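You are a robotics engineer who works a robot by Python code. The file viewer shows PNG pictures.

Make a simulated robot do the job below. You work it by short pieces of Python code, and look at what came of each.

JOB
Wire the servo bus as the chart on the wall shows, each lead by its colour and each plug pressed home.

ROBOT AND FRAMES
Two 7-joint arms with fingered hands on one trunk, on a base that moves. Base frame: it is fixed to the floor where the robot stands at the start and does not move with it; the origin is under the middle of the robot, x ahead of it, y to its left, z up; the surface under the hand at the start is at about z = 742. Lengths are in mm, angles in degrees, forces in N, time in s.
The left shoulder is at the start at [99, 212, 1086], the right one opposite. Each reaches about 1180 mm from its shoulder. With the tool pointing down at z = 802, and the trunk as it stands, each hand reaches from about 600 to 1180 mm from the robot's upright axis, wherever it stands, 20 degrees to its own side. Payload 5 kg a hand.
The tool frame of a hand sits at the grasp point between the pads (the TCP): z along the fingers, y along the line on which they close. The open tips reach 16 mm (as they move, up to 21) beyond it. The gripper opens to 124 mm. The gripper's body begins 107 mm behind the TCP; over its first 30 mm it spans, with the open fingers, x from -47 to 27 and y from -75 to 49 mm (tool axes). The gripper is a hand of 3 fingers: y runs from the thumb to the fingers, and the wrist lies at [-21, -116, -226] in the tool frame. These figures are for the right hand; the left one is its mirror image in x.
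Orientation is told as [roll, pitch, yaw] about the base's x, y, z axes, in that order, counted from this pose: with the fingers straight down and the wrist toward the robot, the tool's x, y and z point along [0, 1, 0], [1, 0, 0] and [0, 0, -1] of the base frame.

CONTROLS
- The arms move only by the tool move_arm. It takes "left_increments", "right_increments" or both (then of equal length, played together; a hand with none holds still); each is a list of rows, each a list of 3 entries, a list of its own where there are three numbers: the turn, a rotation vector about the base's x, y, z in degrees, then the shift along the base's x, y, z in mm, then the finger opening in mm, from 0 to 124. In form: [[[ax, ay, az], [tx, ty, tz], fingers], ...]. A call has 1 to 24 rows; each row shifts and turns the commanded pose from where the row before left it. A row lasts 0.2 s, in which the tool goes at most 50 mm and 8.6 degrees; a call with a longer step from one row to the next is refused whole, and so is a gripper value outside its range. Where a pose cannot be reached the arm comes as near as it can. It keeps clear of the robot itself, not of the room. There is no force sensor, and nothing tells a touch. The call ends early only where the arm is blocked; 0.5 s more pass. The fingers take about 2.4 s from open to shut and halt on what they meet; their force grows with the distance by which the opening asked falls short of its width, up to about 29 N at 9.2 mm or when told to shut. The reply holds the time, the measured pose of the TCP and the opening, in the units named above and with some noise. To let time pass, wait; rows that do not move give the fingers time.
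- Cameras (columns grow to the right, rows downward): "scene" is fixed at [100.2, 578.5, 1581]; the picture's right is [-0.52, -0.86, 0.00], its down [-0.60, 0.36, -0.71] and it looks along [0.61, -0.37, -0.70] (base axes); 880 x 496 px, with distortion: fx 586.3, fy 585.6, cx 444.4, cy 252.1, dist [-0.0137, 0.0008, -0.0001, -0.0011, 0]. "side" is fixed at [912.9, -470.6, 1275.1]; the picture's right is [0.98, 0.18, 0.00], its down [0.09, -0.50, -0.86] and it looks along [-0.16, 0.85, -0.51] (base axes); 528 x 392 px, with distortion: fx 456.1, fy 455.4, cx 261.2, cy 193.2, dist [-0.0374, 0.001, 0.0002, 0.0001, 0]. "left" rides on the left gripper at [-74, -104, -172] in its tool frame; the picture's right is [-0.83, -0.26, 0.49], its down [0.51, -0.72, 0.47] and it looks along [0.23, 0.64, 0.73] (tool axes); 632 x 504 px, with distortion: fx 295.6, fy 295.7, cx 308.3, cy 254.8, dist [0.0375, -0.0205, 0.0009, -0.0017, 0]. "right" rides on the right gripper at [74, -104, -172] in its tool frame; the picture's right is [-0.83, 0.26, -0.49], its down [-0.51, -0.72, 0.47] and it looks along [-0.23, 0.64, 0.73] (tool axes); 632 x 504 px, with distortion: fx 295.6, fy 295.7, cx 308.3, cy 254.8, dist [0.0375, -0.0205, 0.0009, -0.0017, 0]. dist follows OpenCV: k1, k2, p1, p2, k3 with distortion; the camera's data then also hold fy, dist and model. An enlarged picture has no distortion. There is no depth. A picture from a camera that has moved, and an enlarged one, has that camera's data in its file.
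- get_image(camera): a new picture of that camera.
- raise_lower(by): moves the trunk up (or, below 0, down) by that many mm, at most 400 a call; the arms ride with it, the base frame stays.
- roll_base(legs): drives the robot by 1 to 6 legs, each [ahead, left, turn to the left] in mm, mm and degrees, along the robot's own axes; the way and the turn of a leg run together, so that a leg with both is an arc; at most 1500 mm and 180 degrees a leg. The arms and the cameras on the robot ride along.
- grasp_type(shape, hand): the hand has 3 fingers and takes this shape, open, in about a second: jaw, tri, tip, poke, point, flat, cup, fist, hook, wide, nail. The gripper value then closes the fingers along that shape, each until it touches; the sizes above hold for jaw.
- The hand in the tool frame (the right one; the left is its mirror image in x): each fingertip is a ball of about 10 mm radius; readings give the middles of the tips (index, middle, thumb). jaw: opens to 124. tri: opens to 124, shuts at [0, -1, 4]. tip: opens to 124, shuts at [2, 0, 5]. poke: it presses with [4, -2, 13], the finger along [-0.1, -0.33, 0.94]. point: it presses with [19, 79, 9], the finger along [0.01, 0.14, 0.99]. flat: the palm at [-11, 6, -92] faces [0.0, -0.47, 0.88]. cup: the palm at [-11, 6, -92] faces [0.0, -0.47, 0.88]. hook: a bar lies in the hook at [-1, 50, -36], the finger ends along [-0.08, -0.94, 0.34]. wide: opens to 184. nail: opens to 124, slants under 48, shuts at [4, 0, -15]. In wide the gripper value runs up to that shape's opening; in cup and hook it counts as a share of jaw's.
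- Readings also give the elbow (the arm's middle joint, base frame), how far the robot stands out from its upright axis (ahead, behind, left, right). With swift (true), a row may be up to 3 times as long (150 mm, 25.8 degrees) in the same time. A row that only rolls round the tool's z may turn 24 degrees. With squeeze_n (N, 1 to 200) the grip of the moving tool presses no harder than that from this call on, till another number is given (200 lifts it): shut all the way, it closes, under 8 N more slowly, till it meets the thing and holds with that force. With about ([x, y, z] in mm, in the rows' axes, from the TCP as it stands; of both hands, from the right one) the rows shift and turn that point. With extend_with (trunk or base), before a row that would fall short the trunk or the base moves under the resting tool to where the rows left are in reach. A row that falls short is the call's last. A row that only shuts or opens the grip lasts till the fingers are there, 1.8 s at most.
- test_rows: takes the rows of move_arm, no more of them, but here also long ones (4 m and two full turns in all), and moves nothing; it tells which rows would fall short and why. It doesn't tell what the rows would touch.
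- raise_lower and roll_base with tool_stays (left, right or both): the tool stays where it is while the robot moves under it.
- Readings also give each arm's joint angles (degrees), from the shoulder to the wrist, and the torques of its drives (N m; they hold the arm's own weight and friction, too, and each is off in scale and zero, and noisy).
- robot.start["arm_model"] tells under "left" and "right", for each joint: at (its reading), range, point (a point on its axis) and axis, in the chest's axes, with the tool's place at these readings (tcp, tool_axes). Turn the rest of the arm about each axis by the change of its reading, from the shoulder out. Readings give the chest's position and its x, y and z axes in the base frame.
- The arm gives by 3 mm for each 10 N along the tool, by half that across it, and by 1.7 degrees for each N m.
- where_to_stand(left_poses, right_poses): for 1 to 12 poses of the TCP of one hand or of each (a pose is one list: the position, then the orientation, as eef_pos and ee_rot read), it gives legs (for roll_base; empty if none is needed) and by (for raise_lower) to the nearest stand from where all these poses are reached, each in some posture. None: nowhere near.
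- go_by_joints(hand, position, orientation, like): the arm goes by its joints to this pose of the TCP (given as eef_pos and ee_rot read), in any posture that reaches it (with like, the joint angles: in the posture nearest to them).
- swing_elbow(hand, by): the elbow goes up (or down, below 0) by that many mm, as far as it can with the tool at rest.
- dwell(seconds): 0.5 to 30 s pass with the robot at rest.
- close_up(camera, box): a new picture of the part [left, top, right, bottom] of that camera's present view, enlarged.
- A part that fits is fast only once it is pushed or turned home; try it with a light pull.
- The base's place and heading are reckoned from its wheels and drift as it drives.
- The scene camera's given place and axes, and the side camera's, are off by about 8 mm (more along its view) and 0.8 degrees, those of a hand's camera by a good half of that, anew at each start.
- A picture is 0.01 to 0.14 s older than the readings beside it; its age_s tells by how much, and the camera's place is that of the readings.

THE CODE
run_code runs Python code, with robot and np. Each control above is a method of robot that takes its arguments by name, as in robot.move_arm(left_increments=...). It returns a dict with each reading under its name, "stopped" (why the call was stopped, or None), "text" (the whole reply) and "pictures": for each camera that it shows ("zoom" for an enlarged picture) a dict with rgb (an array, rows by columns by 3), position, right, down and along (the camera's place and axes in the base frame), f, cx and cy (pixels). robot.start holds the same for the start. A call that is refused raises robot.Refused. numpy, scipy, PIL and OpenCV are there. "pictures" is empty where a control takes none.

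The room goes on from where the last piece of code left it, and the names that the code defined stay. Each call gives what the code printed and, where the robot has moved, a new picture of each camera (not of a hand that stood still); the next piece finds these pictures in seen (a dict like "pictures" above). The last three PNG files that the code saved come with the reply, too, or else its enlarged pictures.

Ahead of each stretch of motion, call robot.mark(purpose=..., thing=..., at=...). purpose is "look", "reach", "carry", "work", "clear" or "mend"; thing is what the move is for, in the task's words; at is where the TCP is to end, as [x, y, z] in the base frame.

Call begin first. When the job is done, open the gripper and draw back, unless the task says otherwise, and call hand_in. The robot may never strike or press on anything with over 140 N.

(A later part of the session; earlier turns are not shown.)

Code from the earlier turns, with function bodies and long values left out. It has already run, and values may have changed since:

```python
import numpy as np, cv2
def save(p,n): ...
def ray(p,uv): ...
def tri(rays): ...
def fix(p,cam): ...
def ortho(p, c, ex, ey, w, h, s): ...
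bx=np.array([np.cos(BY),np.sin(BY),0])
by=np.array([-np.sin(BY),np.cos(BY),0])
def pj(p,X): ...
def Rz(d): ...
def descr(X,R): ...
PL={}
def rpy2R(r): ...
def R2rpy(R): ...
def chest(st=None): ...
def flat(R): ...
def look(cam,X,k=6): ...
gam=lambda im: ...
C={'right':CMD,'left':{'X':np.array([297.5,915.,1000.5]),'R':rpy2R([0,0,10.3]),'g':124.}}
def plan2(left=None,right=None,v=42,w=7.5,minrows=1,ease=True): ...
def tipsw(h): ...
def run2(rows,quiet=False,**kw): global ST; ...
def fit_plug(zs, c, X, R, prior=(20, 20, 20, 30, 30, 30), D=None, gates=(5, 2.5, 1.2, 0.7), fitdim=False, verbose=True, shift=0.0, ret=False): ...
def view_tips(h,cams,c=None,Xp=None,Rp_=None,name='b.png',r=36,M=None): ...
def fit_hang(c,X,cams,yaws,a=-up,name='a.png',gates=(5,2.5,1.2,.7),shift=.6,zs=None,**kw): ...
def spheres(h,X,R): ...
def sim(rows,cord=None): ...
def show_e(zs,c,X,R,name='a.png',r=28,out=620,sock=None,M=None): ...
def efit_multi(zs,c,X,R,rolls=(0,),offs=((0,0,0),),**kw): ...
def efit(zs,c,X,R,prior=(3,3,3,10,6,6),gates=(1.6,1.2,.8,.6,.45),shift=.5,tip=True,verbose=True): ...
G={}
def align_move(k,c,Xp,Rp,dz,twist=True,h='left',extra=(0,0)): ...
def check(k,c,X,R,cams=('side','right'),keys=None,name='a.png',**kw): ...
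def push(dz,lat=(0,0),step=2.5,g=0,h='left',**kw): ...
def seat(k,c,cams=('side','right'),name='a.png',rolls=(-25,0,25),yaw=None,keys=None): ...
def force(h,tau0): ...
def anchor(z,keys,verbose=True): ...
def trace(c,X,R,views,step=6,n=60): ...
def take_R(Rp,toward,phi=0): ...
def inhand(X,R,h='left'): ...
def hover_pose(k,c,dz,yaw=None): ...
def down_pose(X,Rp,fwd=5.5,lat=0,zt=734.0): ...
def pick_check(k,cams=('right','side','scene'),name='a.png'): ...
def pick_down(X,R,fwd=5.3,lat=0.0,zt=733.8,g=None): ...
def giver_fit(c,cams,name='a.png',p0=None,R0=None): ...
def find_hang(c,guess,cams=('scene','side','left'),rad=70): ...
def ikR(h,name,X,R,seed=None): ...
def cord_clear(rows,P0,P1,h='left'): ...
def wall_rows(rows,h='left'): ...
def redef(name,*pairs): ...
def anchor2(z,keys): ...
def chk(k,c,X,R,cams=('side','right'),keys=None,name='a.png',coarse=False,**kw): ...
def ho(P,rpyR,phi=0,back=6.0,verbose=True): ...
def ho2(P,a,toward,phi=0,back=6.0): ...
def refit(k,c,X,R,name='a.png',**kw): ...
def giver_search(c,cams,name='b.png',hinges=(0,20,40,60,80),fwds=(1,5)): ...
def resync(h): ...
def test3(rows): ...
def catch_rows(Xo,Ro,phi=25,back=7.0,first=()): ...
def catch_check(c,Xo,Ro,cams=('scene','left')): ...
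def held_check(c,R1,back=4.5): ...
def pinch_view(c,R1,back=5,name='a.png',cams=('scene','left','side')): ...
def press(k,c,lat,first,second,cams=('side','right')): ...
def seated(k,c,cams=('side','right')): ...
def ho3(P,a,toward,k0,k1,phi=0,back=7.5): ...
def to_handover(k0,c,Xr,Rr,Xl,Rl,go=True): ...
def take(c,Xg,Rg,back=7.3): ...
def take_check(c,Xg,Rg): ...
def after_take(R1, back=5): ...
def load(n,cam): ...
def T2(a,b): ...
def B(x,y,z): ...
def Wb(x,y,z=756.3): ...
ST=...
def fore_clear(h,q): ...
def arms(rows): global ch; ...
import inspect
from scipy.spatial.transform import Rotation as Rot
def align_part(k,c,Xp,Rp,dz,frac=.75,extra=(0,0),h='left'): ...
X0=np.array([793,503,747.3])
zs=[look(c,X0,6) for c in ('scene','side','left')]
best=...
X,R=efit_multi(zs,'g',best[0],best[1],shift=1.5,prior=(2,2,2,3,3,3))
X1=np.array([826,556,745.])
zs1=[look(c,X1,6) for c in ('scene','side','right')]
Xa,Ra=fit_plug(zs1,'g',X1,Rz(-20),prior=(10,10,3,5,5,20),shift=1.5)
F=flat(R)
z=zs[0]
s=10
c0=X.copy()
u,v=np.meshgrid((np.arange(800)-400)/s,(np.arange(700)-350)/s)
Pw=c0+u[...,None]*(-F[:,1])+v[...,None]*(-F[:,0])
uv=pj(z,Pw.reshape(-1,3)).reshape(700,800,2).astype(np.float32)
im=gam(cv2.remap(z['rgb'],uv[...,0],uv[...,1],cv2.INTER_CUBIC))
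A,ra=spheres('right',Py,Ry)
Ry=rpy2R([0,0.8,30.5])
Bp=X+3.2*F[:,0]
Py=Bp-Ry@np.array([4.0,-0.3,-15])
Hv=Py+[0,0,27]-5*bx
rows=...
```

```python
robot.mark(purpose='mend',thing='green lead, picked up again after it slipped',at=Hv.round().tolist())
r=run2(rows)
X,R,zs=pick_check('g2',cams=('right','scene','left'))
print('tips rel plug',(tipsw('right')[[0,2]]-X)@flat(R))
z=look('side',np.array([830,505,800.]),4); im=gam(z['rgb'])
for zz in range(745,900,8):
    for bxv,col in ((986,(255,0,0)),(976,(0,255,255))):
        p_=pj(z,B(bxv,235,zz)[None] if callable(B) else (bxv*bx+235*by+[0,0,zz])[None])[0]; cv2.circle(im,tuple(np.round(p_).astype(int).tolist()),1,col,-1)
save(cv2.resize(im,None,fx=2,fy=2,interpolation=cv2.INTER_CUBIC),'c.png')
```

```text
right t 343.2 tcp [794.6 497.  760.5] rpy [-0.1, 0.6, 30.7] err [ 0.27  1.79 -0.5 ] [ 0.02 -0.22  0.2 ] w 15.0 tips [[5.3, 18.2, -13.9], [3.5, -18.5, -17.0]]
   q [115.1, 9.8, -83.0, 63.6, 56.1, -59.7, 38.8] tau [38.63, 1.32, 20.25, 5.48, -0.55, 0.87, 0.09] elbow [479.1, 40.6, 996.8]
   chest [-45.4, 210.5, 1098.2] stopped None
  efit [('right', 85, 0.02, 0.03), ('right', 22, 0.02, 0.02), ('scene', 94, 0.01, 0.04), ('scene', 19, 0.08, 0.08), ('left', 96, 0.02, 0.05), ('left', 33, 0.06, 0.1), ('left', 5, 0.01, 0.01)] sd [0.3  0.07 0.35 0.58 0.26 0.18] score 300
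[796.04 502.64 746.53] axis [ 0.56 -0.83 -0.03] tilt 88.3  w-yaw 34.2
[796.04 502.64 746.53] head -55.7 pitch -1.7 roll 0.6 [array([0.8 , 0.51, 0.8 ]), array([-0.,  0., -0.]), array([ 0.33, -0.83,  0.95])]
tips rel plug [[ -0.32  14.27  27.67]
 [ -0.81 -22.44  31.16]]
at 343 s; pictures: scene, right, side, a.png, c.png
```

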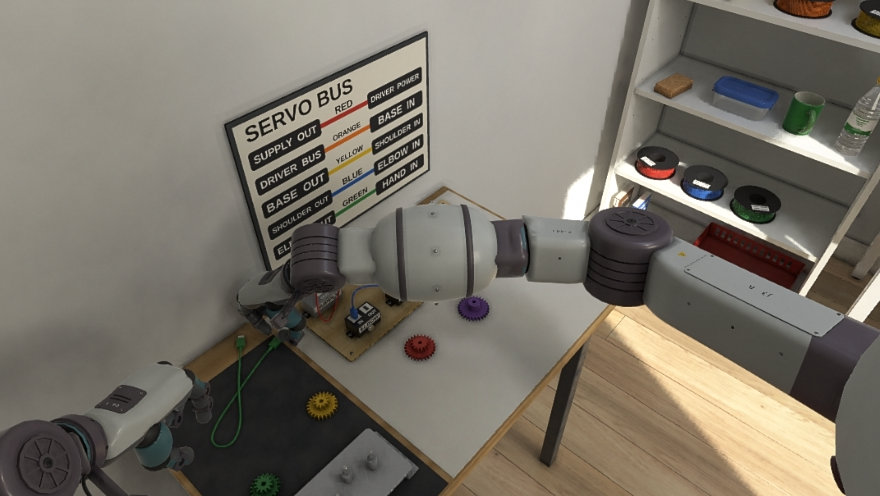

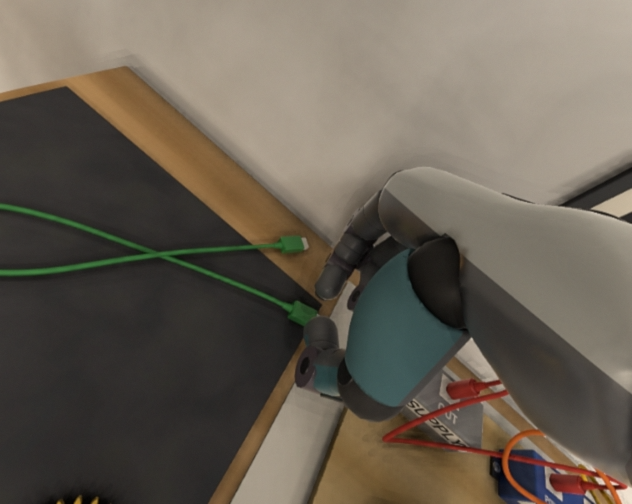

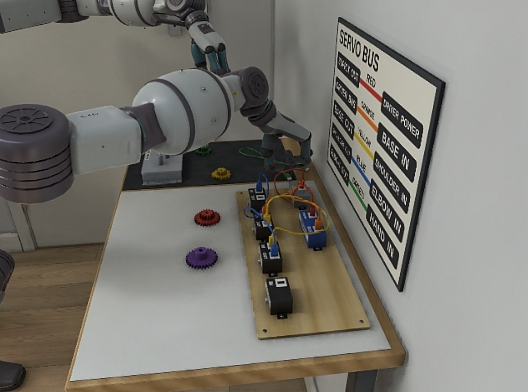

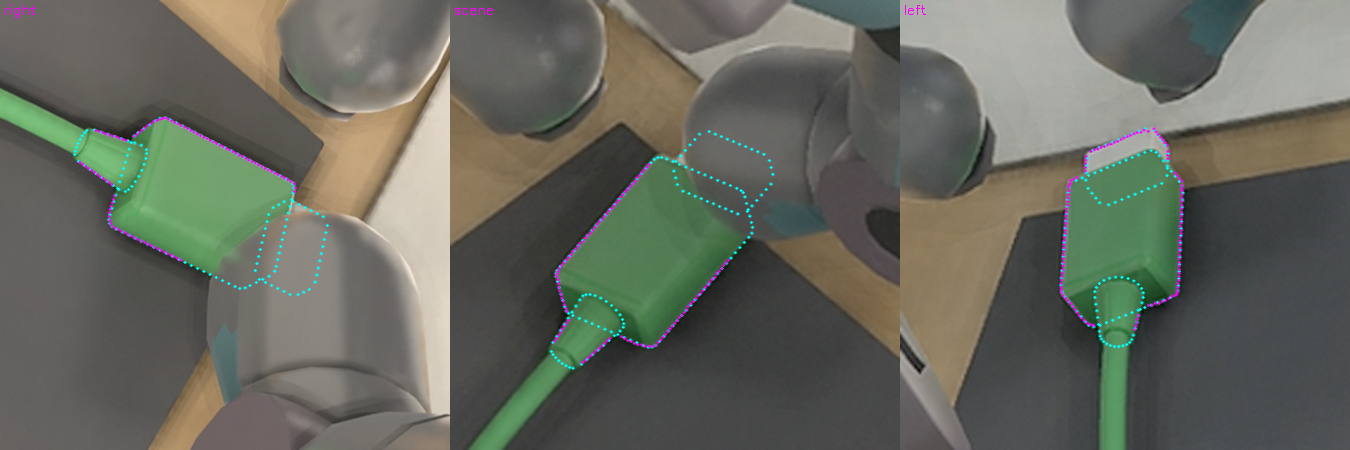

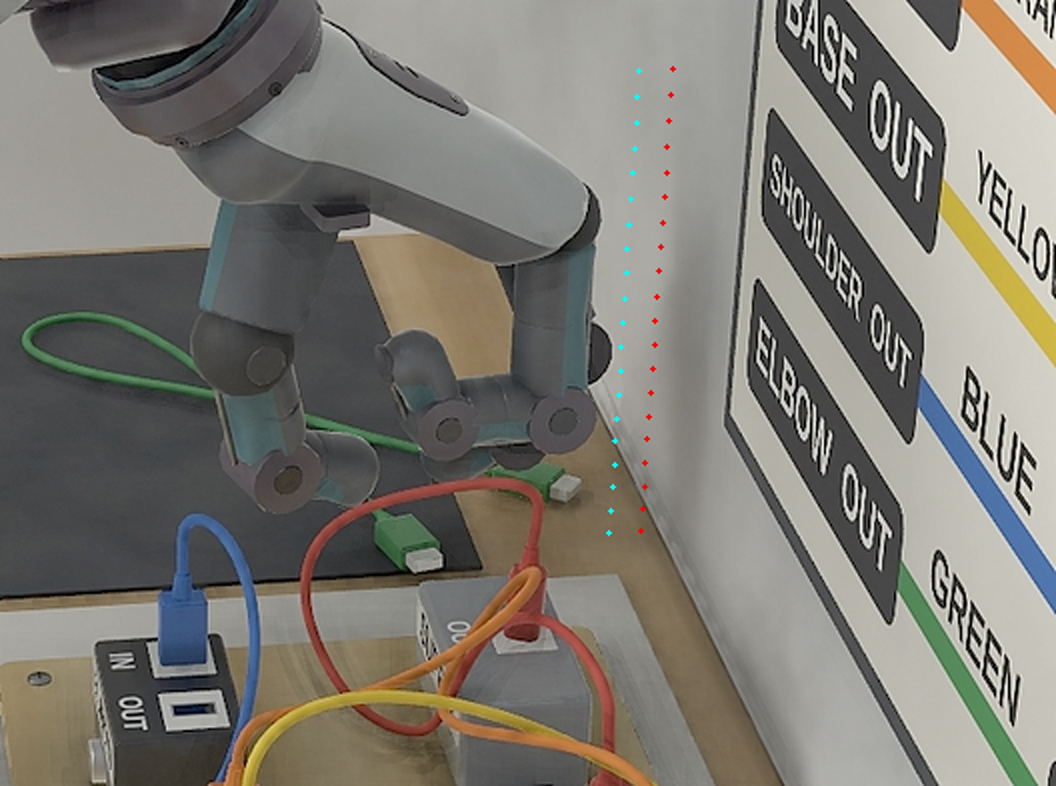

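```python
X,R=PL['g2']; X=X+[0.3,0,-.1]
robot.mark(purpose='mend',thing='green lead, picked up again after it slipped',at=Py.round().tolist())
Xn=pick_down(X,R,fwd=2.9)
view_tips('right',('right','scene','left'),'g',X,R,r=28)
```

```text
right t 344.7 tcp [800.6 494.3 736. ] rpy [0.1, 0.5, 30.4] err [ 1.52 -0.5   2.2 ] [ 0.24 -0.21 -0.1 ] w 15.9 tips [[5.0, 16.4, -15.3], [3.5, -18.5, -17.0]]
   q [113.4, 9.2, -83.0, 61.6, 55.1, -57.8, 38.0] tau [33.58, 1.1, 15.43, 5.76, -0.18, 0.31, 0.17] elbow [475.7, 44.8, 983.6]
   chest [-46.1, 209.5, 1098.0] stopped None
tips rel plug [[  6.01  16.29   3.76]
 [  5.27 -18.62   5.76]]
at 345 s; pictures: scene, right, side, b.png
```

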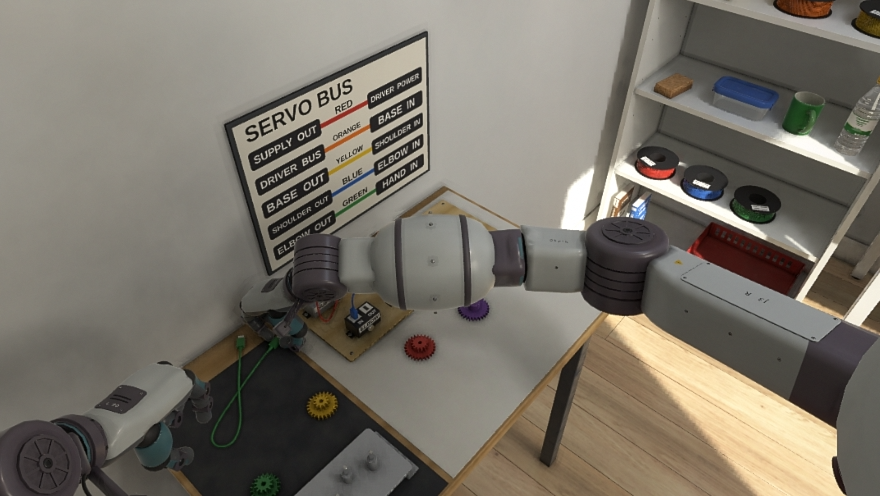

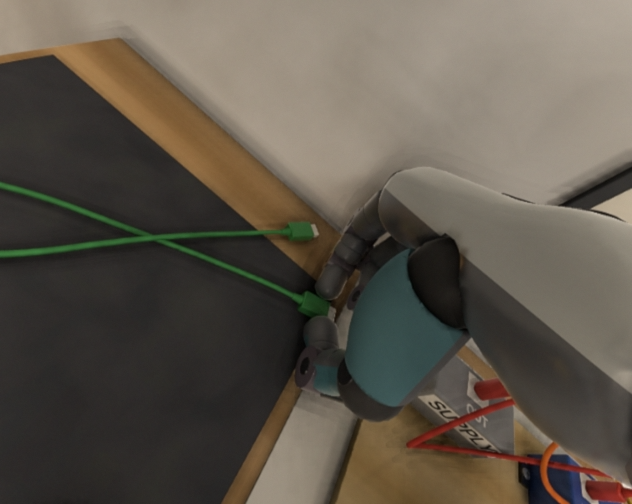

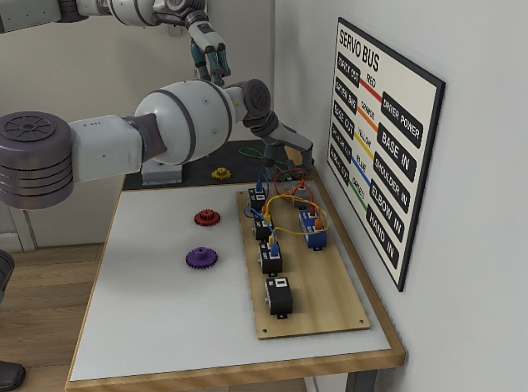

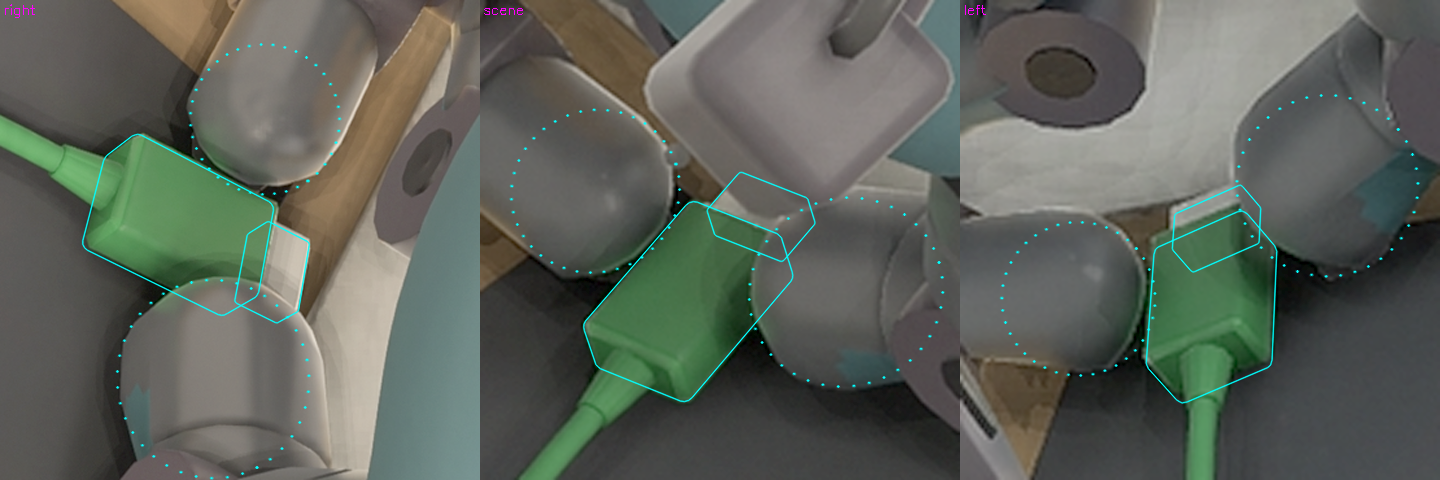

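```python
F=flat(R)
r=run2({'right':[[[0,0,0],(-2.1*F[:,0]+0.6*F[:,1]+[0,0,-0.5]).tolist(),C['right']['g']],[[0,0,0],[0,0,0],0]]},squeeze_n=5)
print('tips rel plug',(tipsw('right')[[0,2]]-X)@F)
robot.mark(purpose='carry',thing='green lead',at=(Xn+[0,0,24]).round().tolist())
r=run2({'right':[[[0,0,0],(np.array([0,0,8])-1.5*bx).tolist(),0]]*3})
Xg,Rg=giver_search('g',('right','scene','left','side'),hinges=(0,15))
```

```text
right t 346.0 tcp [799.4 496.8 734.9] rpy [0.1, 0.4, 30.4] err [ 1.   -0.08  1.6 ] [ 0.29 -0.29 -0.1 ] w 10.7 tips [[6.0, 14.4, -16.6], [2.2, -15.2, -17.1]]
   q [113.3, 9.0, -82.9, 61.5, 55.0, -57.8, 38.2] tau [33.13, 0.45, 15.21, 4.88, 0.06, 0.17, 0.13] elbow [474.6, 47.3, 983.8]
   chest [-46.0, 209.5, 1097.9] stopped None
tips rel plug [[  2.14  14.75   4.  ]
 [  4.04 -15.03   4.7 ]]
right t 347.0 tcp [795.8 495.3 755.6] rpy [-0.1, 0.6, 30.6] err [ 1.68 -0.19 -1.7 ] [ 0.02 -0.22  0.1 ] w 8.4 tips [[6.0, 13.6, -15.6], [3.1, -14.0, -16.6]]
   q [114.8, 9.7, -83.2, 63.5, 55.9, -59.4, 38.8] tau [39.56, 2.35, 20.03, 4.84, -0.7, 0.71, 0.24] elbow [479.3, 43.1, 994.0]
   chest [-43.8, 210.4, 1096.6] stopped None
  efit [('right', 65, 0.06, 0.08), ('right', 9, -0.12, 0.13), ('right', 22, 0.1, 0.1), ('scene', 57, 0.0, 0.06), ('scene', 3, -0.15, 0.15), ('scene', 20, 0.11, 0.11), ('left', 63, 0.02, 0.06), ('left', 5, -0.14, 0.15), ('left', 6, 0.05, 0.05), ('side', 4, -0.63, 0.63), ('side', 32, 0.01, 0.13)] sd [0.11 0.07 0.12 0.6  0.46 0.39] score 196
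[789.68 501.84 765.59] axis [ 0.57 -0.82  0.06] tilt 93.3  w-yaw 34.3
in tool [ 8.73 -2.04 -9.99] [[-1.0, 0.07, -0.06], [0.06, 0.99, 0.13], [0.07, 0.13, -0.99]] balls [[4.2, 14.5, 7.4], [5.1, -13.1, 4.6]]
at 347 s; pictures: scene, right, side, b.png
```

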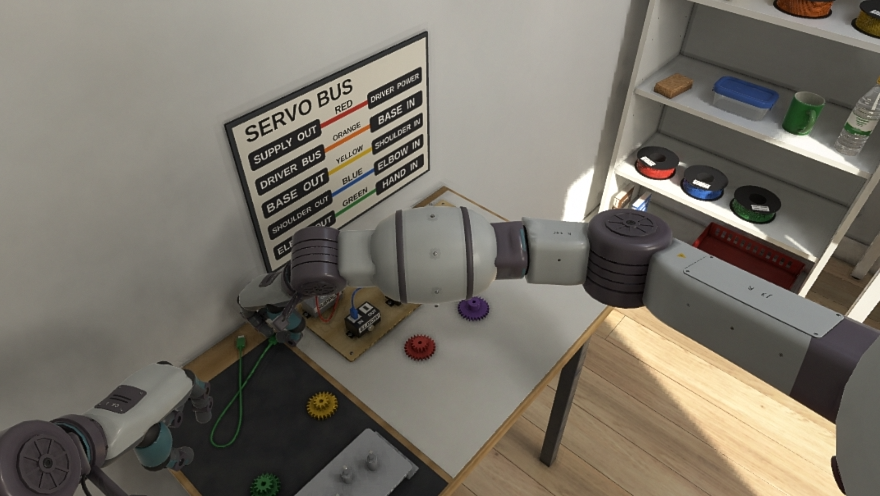

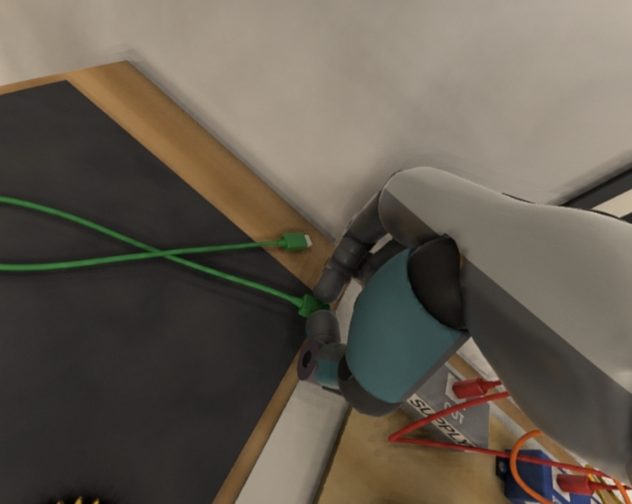

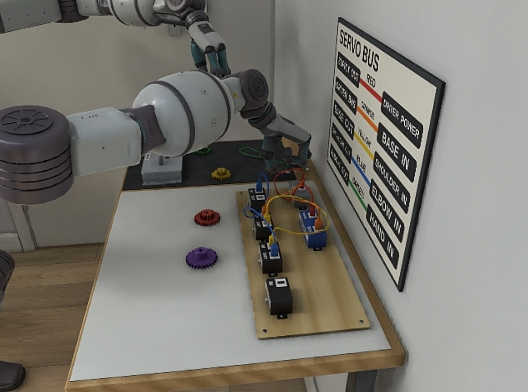

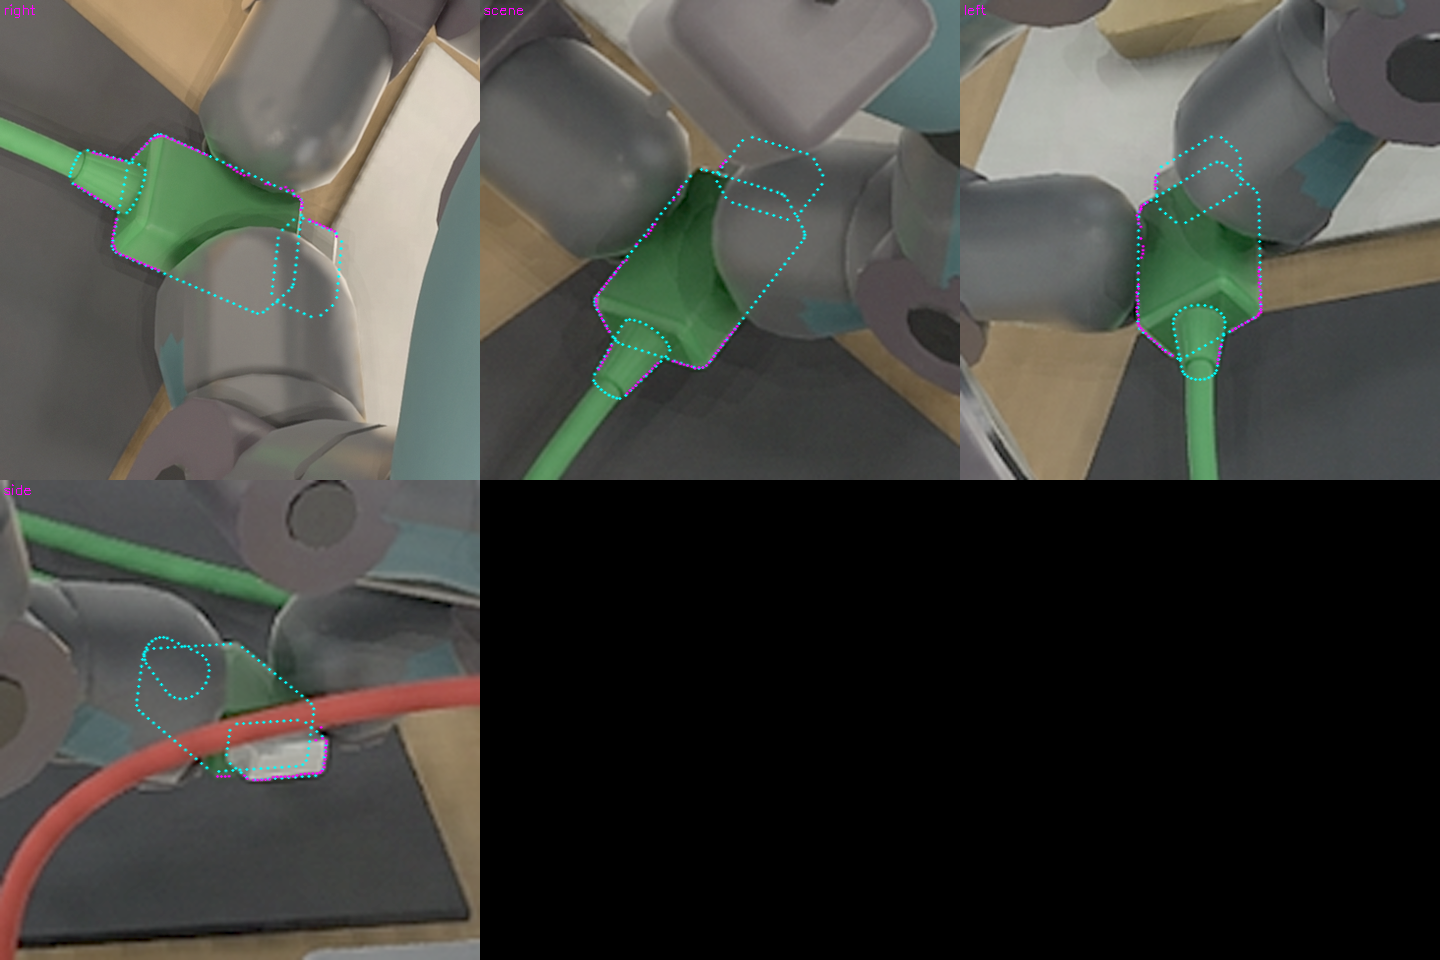

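```python
rows=plan2(right=[(np.array([778,500,840.]),rpy2R([0,-5,30.5]),0,4),(np.array([752,522,1020.]),rpy2R([0,-20,31]),0,6)],v=32)
sim(rows); test3(rows)
robot.mark(purpose='carry',thing='green lead, lifted so its free plug hangs',at=[752,522,1020])
r=run2(rows)
Xg,Rg=giver_search('g',('right','scene','side'))
```

```text
12 rows; hands apart [107, 105, 104, 102, 104, 108, 113, 118, 126, 138, 149, 154] 
 wall min 25 lowest 769 cord span [0, 0, 0, 0, 0, 0, 0, 0, 0, 0, 0, 0]
every row is in reach
right fingertips at the last pose, as now bent (base frame): [[756.0, 531.0, 1038.0], [735.0, 497.0, 1083.0], [734.0, 515.0, 1031.0]]
right t 349.9 tcp [ 753.1  523.5 1019.7] rpy [-0.1, -19.6, 30.8] err [ 1.1  1.5 -0.3] [-0.29  0.29 -0.23] w 8.0 tips [[6.0, 13.6, -15.6], [3.1, -14.0, -16.6]]
   q [126.5, 15.6, -77.2, 84.7, 45.6, -65.2, 53.4] tau [35.43, 4.79, 21.29, 3.96, -1.61, 1.03, 0.31] elbow [486.7, -8.0, 1094.4]
   chest [-45.8, 210.7, 1097.5] stopped None
  efit [('right', 55, 0.08, 0.09), ('right', 20, -0.05, 0.07), ('right', 24, 0.05, 0.05), ('scene', 58, 0.02, 0.06), ('scene', 30, 0.1, 0.16), ('scene', 28, 0.08, 0.08), ('side', 13, -0.0, 0.06), ('side', 15, 0.12, 0.12)] sd [0.11 0.06 0.11 0.99 0.59 0.23] score 159
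[ 747.28  525.82 1022.21] axis [ 0.34 -0.72  0.6 ] tilt 126.9  w-yaw 40.3
in tool [ 4.97 -2.75 -3.65] [[-0.8, 0.12, -0.59], [0.16, 0.99, -0.0], [0.58, -0.09, -0.81]] balls [[8.3, 16.3, 8.7], [7.8, -11.4, 10.4]]
at 351 s; pictures: scene, right, side, b.png
```

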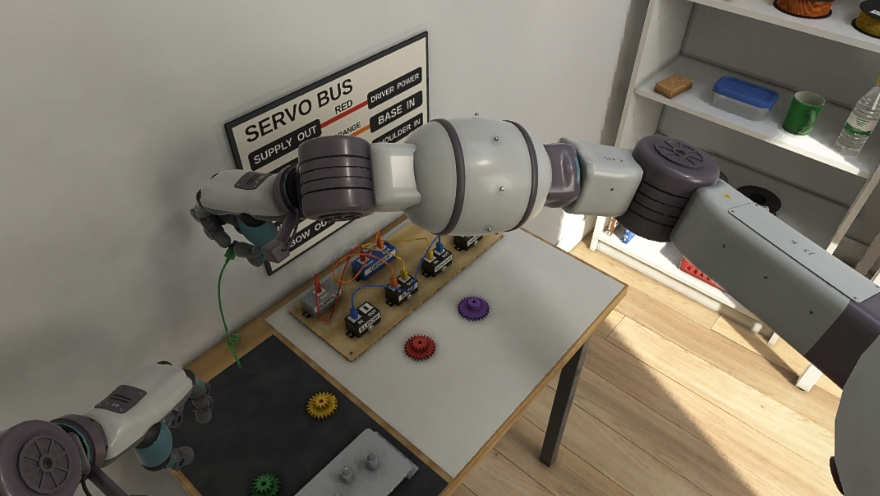

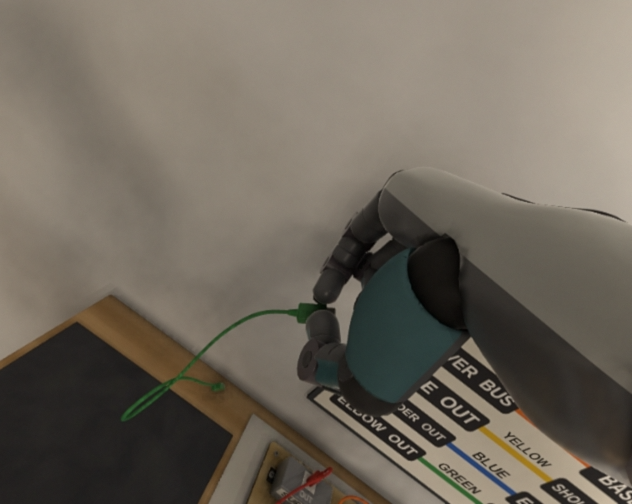

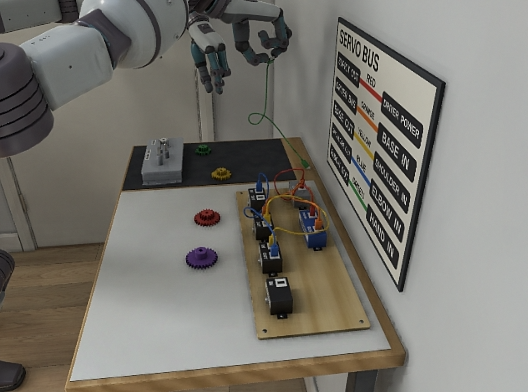

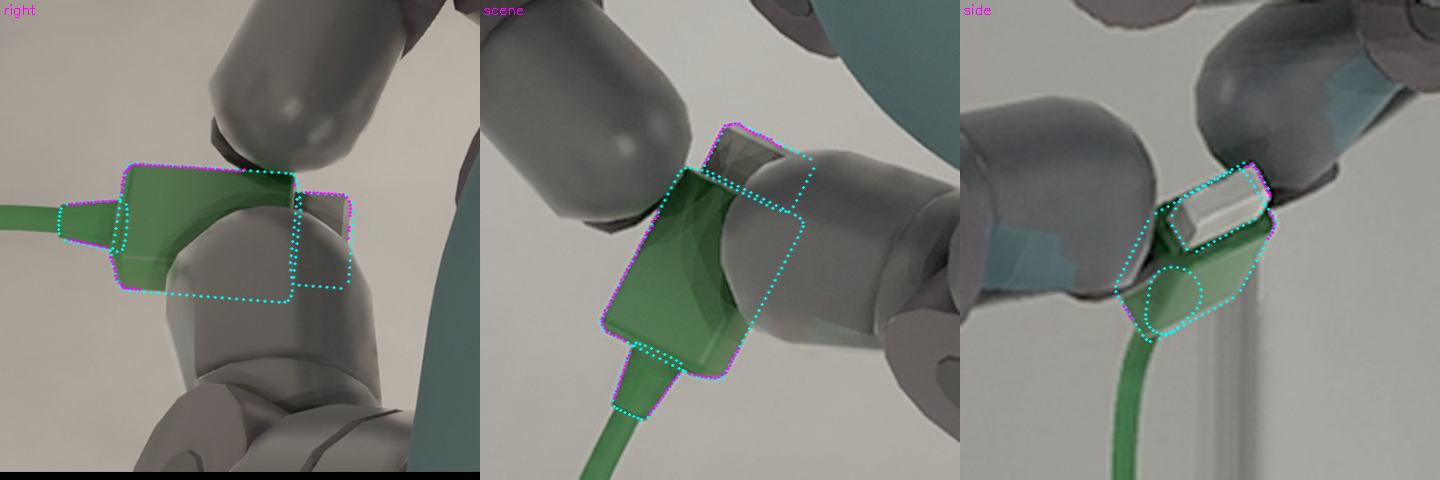

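```python
def leanR(pitch,yaw,lean):
    return Rot.from_rotvec(np.radians(lean)*Rz(yaw)[:,0]).as_matrix()@rpy2R([0,pitch,yaw])
def hinge_t(R_): # gravity torque about the pinch axis, relative to a level lead
    g=R_.T@np.array([0,0,-1.]); return float(g@G['gR'][:,2])*-1
q=np.array(ST['right_joint angles']); ch=chest()
print('now',hinge_t(C['right']['R']))
wp=[((745,520,1050),leanR(-52,31,-14)),((738,512,1160),leanR(-62,30,-20)),((718,468,1262),leanR(-64,29,-22)),((686,400,1279),leanR(-64,27,-22)),((668,335,1279),leanR(-64,26,-22))]
for X_,R_ in wp: print('%.2f'%hinge_t(R_),end=' '); q=ikR('right',str(X_),X_,R_,q)
rows=plan2(right=[(np.array(wp[0][0],float),wp[0][1],0,5),(np.array(wp[1][0],float),wp[1][1],0,4.5),(np.array(wp[2][0],float),wp[2][1],0,4.5),(np.array(wp[3][0],float),wp[3][1],0,3.5),(np.array(wp[4][0],float),wp[4][1],0,4.2)],v=34)
sim(rows); arms(rows); test3(rows)
```

```text
now 0.7254639502162036
0.27 right (745, 520, 1050) err 0.0 margin 41 [111.  19. -70.  99.   1. -57.  55.] elbow [473. -37. 978.] wrist [ 536.  384. 1101.]
0.08 right (738, 512, 1160) err 0.0 margin 40 [112.  18. -62. 101.  -2. -54.  44.] elbow [475. -30. 986.] wrist [ 528.  369. 1171.]
0.03 right (718, 468, 1262) err 0.0 margin 39 [116.  19. -54. 105.   7. -58.  34.] elbow [ 480.  -43. 1021.] wrist [ 507.  326. 1265.]
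0.03 right (686, 400, 1279) err 0.0 margin 30 [114.  24. -49. 113.  11. -64.  31.] elbow [ 472.  -85. 1011.] wrist [ 470.  266. 1282.]
0.03 right (668, 335, 1279) err 0.0 margin 24 [111.  30. -44. 120.  14. -66.  29.] elbow [ 457. -136.  999.] wrist [ 450.  204. 1282.]
24 rows; hands apart [150, 144, 139, 136, 135, 135, 140, 147, 158, 170, 184, 204, 226, 247, 265, 281, 301, 320, 335, 349, 362, 374, 381, 385] 
 wall min 73 lowest 911 cord span [0, 0, 0, 0, 0, 0, 0, 0, 0, 0, 0, 0, 0, 0, 0, 0, 0, 0, 0, 0, 0, 0, 0, 0]
right forearm-table [291, 285, 278, 269, 259, 251, 256, 266, 279, 291, 304, 321, 338, 352, 362, 368, 374, 379, 382, 384, 387, 390, 392, 393] min margin 24 end [136.  42. -75. 120.  14. -59.  57.]
every row is in reach
right fingertips at the last pose, as now bent (base frame): [[656.0, 343.0, 1294.0], [612.0, 305.0, 1308.0], [648.0, 327.0, 1272.0]]
at 353 s; pictures: scene, side
```

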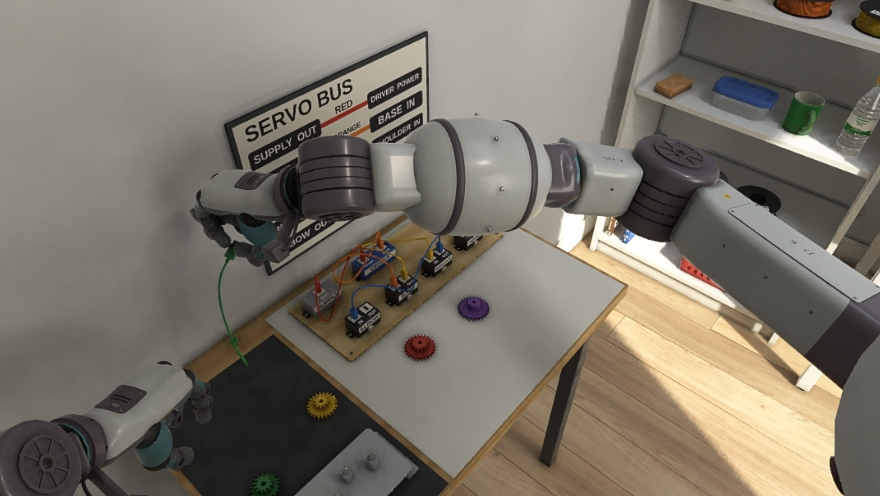

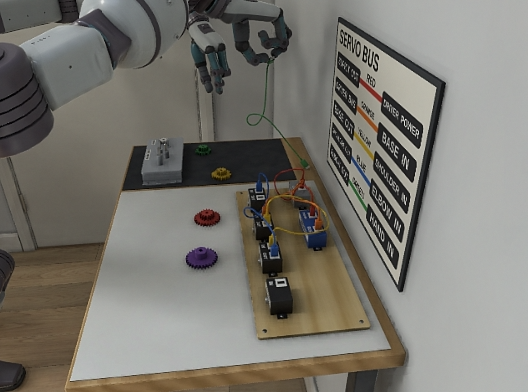

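```python
rows=plan2(right=[(np.array([755,524,1052.]),wp[0][1],0,5),(np.array([758,524,1168.]),wp[1][1],0,4.5),(np.array([732,480,1264.]),wp[2][1],0,4.3),(np.array([690,405,1281.]),wp[3][1],0,3.6),(np.array(wp[4][0],float),wp[4][1],0,4.3)],v=34)
print(len(rows['right']))
t=robot.test_rows(right_increments=rows['right'])['text']; print(t[:40])
if t.startswith('every row'):
    robot.mark(purpose='carry',thing='green lead, lifted so its free plug hangs',at=[668,335,1279])
    r=run2(rows)
    r=robot.dwell(seconds=2.0)
```

```text
24
every row is in reach
right fingertips a
right t 358.4 tcp [ 667.6  335.6 1279.8] rpy [-42.4, -56.5, 63.1] err [-0.4  0.6  0.8] [ 0.12  0.11 -0.21] w 8.0 tips [[6.7, 13.1, -14.5], [3.1, -14.0, -16.6]]
   q [135.6, 41.9, -74.7, 120.0, 14.0, -59.9, 56.7] tau [26.39, 0.71, 20.15, -2.12, -2.13, -0.02, 0.47] elbow [426.6, -219.9, 1156.6]
   chest [-45.6, 209.8, 1098.0] stopped None
at 360 s; pictures: scene, right, side
```

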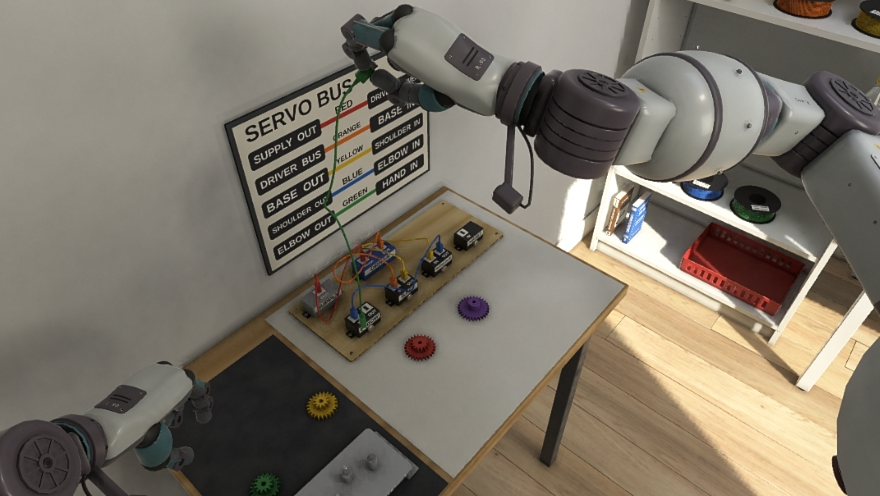

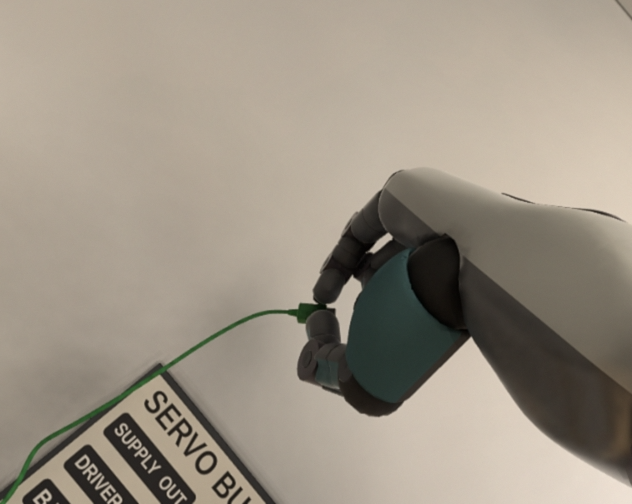

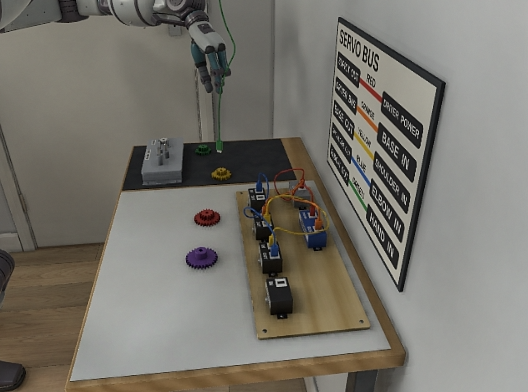

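```python
Xo,e=tri([ray(fix(seen['scene'],'scene'),(362,320)),ray(fix(seen['side'],'side'),(218,145))]); print(Xo,e)
Xo,Ro,zs=fit_hang('g',Xo,('scene','side','left'),yaws=(-75,-30,15,60))
Xg,Rg=giver_search('g',('right','scene'),hinges=(20,40,60))
Xo2,Ro2,zs=fit_hang('g',Xo,('scene','side','left'),yaws=(np.degrees(np.arctan2(Ro[1,1],Ro[0,1])),),a=Ro[:,0])
```

```text
[660.82 382.61 874.53] [1.662017089340955, 1.662017089341083]
  n [130, 116, 190] rms [0.07 0.05 0.05]  shift [-0.01  0.   -0.    0.01 -0.29 -0.86]
[662.13 382.6  872.86] axis [-0.05  0.03 -1.  ] tilt 3.3  w-yaw -7.6
  efit [('right', 3, 0.0, 0.05), ('scene', 37, 0.02, 0.04), ('scene', 33, 0.11, 0.15), ('scene', 28, 0.07, 0.07)] sd [0.93 0.41 0.51 2.34 1.55 0.46] score 72
[ 667.85  337.18 1273.6 ] axis [-0.11 -0.77  0.62] tilt 128.6  w-yaw 63.5
in tool [ 3.53 -4.33  3.14] [[-0.83, 0.11, -0.54], [0.08, 0.99, 0.08], [0.55, 0.02, -0.84]] balls [[8.9, 16.1, 16.9], [10.0, -11.3, 16.0]]
  n [126, 115, 190] rms [0.09 0.05 0.05]  shift [-0.01  0.   -0.    0.01 -0.29 -0.84]
[662.08 382.61 872.85] axis [-0.05  0.03 -1.  ] tilt 3.4  w-yaw -7.6
at 360 s; pictures: b.png, a.png
```

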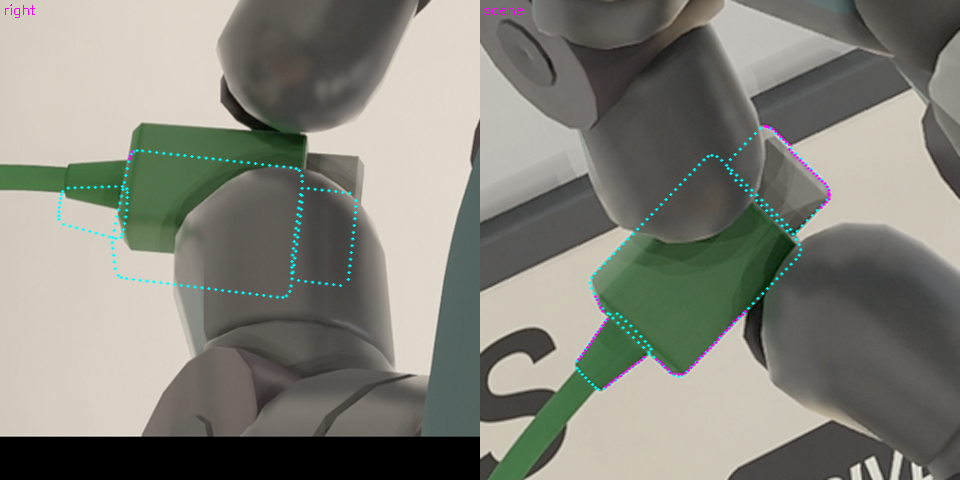

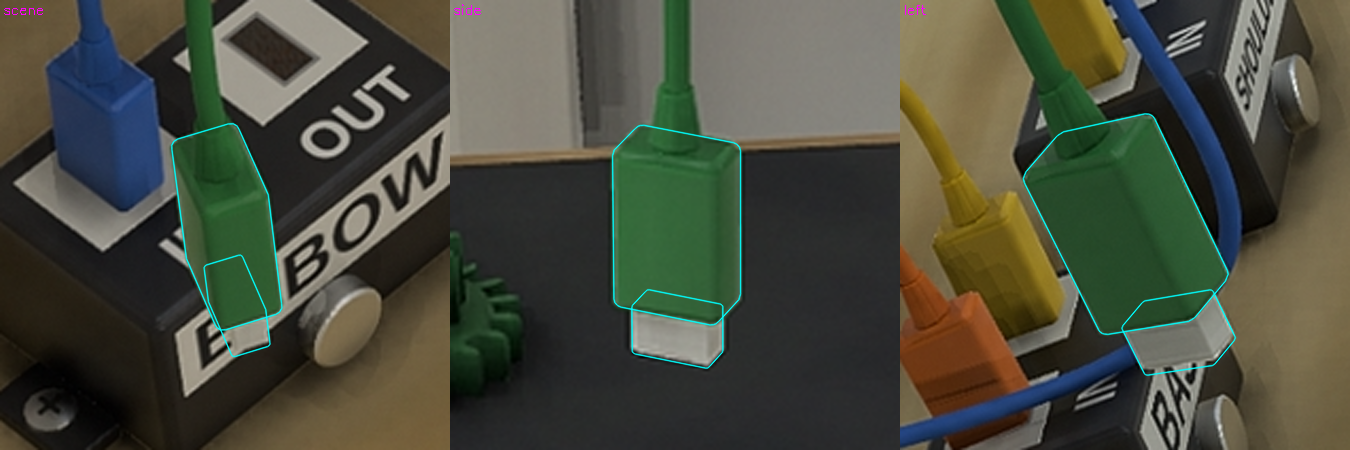

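```python
G['gp']=np.array([4.97,-2.0,-3.65]); gR=np.array([[-0.8,0.12,-0.59],[0.16,0.99,0.0],[0.58,-0.09,-0.81]]).T; u_,s_,vt=np.linalg.svd(gR); G['gR']=u_@vt
K,e=tri([ray(fix(seen['scene'],'scene'),(327,205)),ray(fix(seen['side'],'side'),(235,48))]); print('kink',K,e)
Xo,Ro=Xo2,Ro2
rows,Pl=catch_rows(Xo,Ro,back=5.8,first=[(np.array([635,505,912.]),rpy2R([-17,-4,-15]),32)])
print(Pl); sim(rows); cord_clear(rows,Xo+[0,0,25],Xo+[0,0,130]); cord_clear(rows,Xo+[0,0,130],K); arms(rows); test3(rows)
```

```text
kink [ 702.15  393.88 1079.1 ] [2.829680833681722, 2.8296808336820356]
[663.02 385.21 881.77]
14 rows; hands apart [368, 334, 296, 260, 227, 196, 174, 170, 172, 172, 172, 171, 170, 169] 
 wall min 157 lowest 885 cord span [0, 0, 0, 0, 0, 0, 0, 0, 0, 0, 0, 0, 0, 0]
cord clear [229, 203, 172, 141, 111, 79, 43, 27, 19, 12, 6, 2, 1, 1]
cord clear [233, 207, 178, 149, 122, 95, 66, 53, 45, 38, 32, 27, 25, 24]
left forearm-table [281, 284, 287, 291, 295, 297, 297, 293, 288, 284, 282, 280, 279, 279] min margin 38 end [131.  45. -96. 102.  81. -48.  56.]
every row is in reach
left fingertips at the last pose, as now bent (base frame): [[688.0, 380.0, 876.0], [664.0, 421.0, 930.0], [636.0, 386.0, 880.0]]
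at 360 s; pictures: scene, side
```

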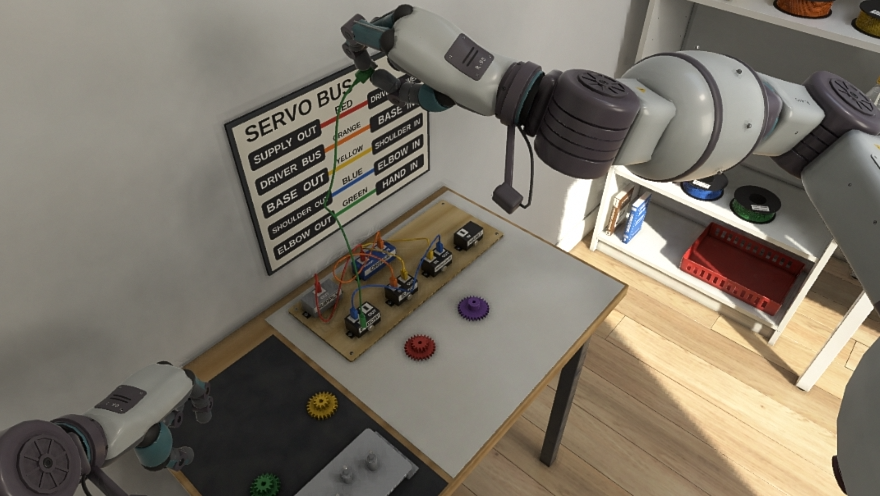

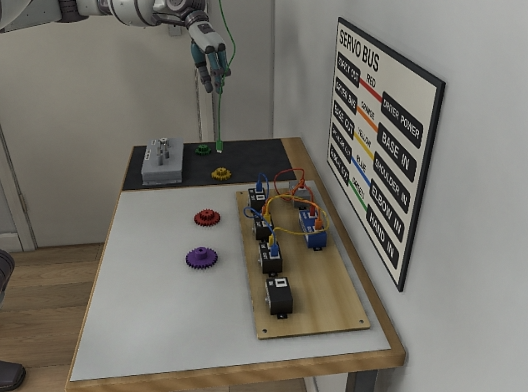

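```python
robot.mark(purpose='reach',thing='hanging green plug',at=Pl.round().tolist())
r=run2(rows)
X1,R1=catch_check('g',Xo,Ro,cams=('scene','left','side'))
```

```text
left t 363.6 tcp [664.4 385.  882.6] rpy [-23.7, 2.9, -3.7] err [ 1.38 -0.21  0.83] [-0.13 -0.15 -0.1 ] w 26.8 tips [[-2.4, 23.7, 5.8], [-0.1, -25.5, 4.3]]
   q [130.4, 45.5, -95.2, 101.8, 81.2, -48.0, 55.5] tau [39.23, 1.46, 17.52, -1.32, 0.0, 1.28, -0.08] elbow [233.5, 793.4, 1105.9]
   chest [-44.1, 208.9, 1095.3] stopped None
  n [8, 171, 118] rms [0.23 0.06 0.08]  shift [ 0.   -0.    0.69 -1.04  0.    0.  ]
[666.29 380.16 872.53] axis [-0.03  0.   -1.  ] tilt 1.8  w-yaw -4.8 [array([-0., -0.,  0.]), array([ 0.53, -0.99,  0.56]), array([ 0.,  0., -0.])]
tips rel plug [[-5.2, 21.1, -0.6], [-6.6, -28.1, -2.4]]
at 364 s; pictures: scene, left, side, a.png, b.png
```

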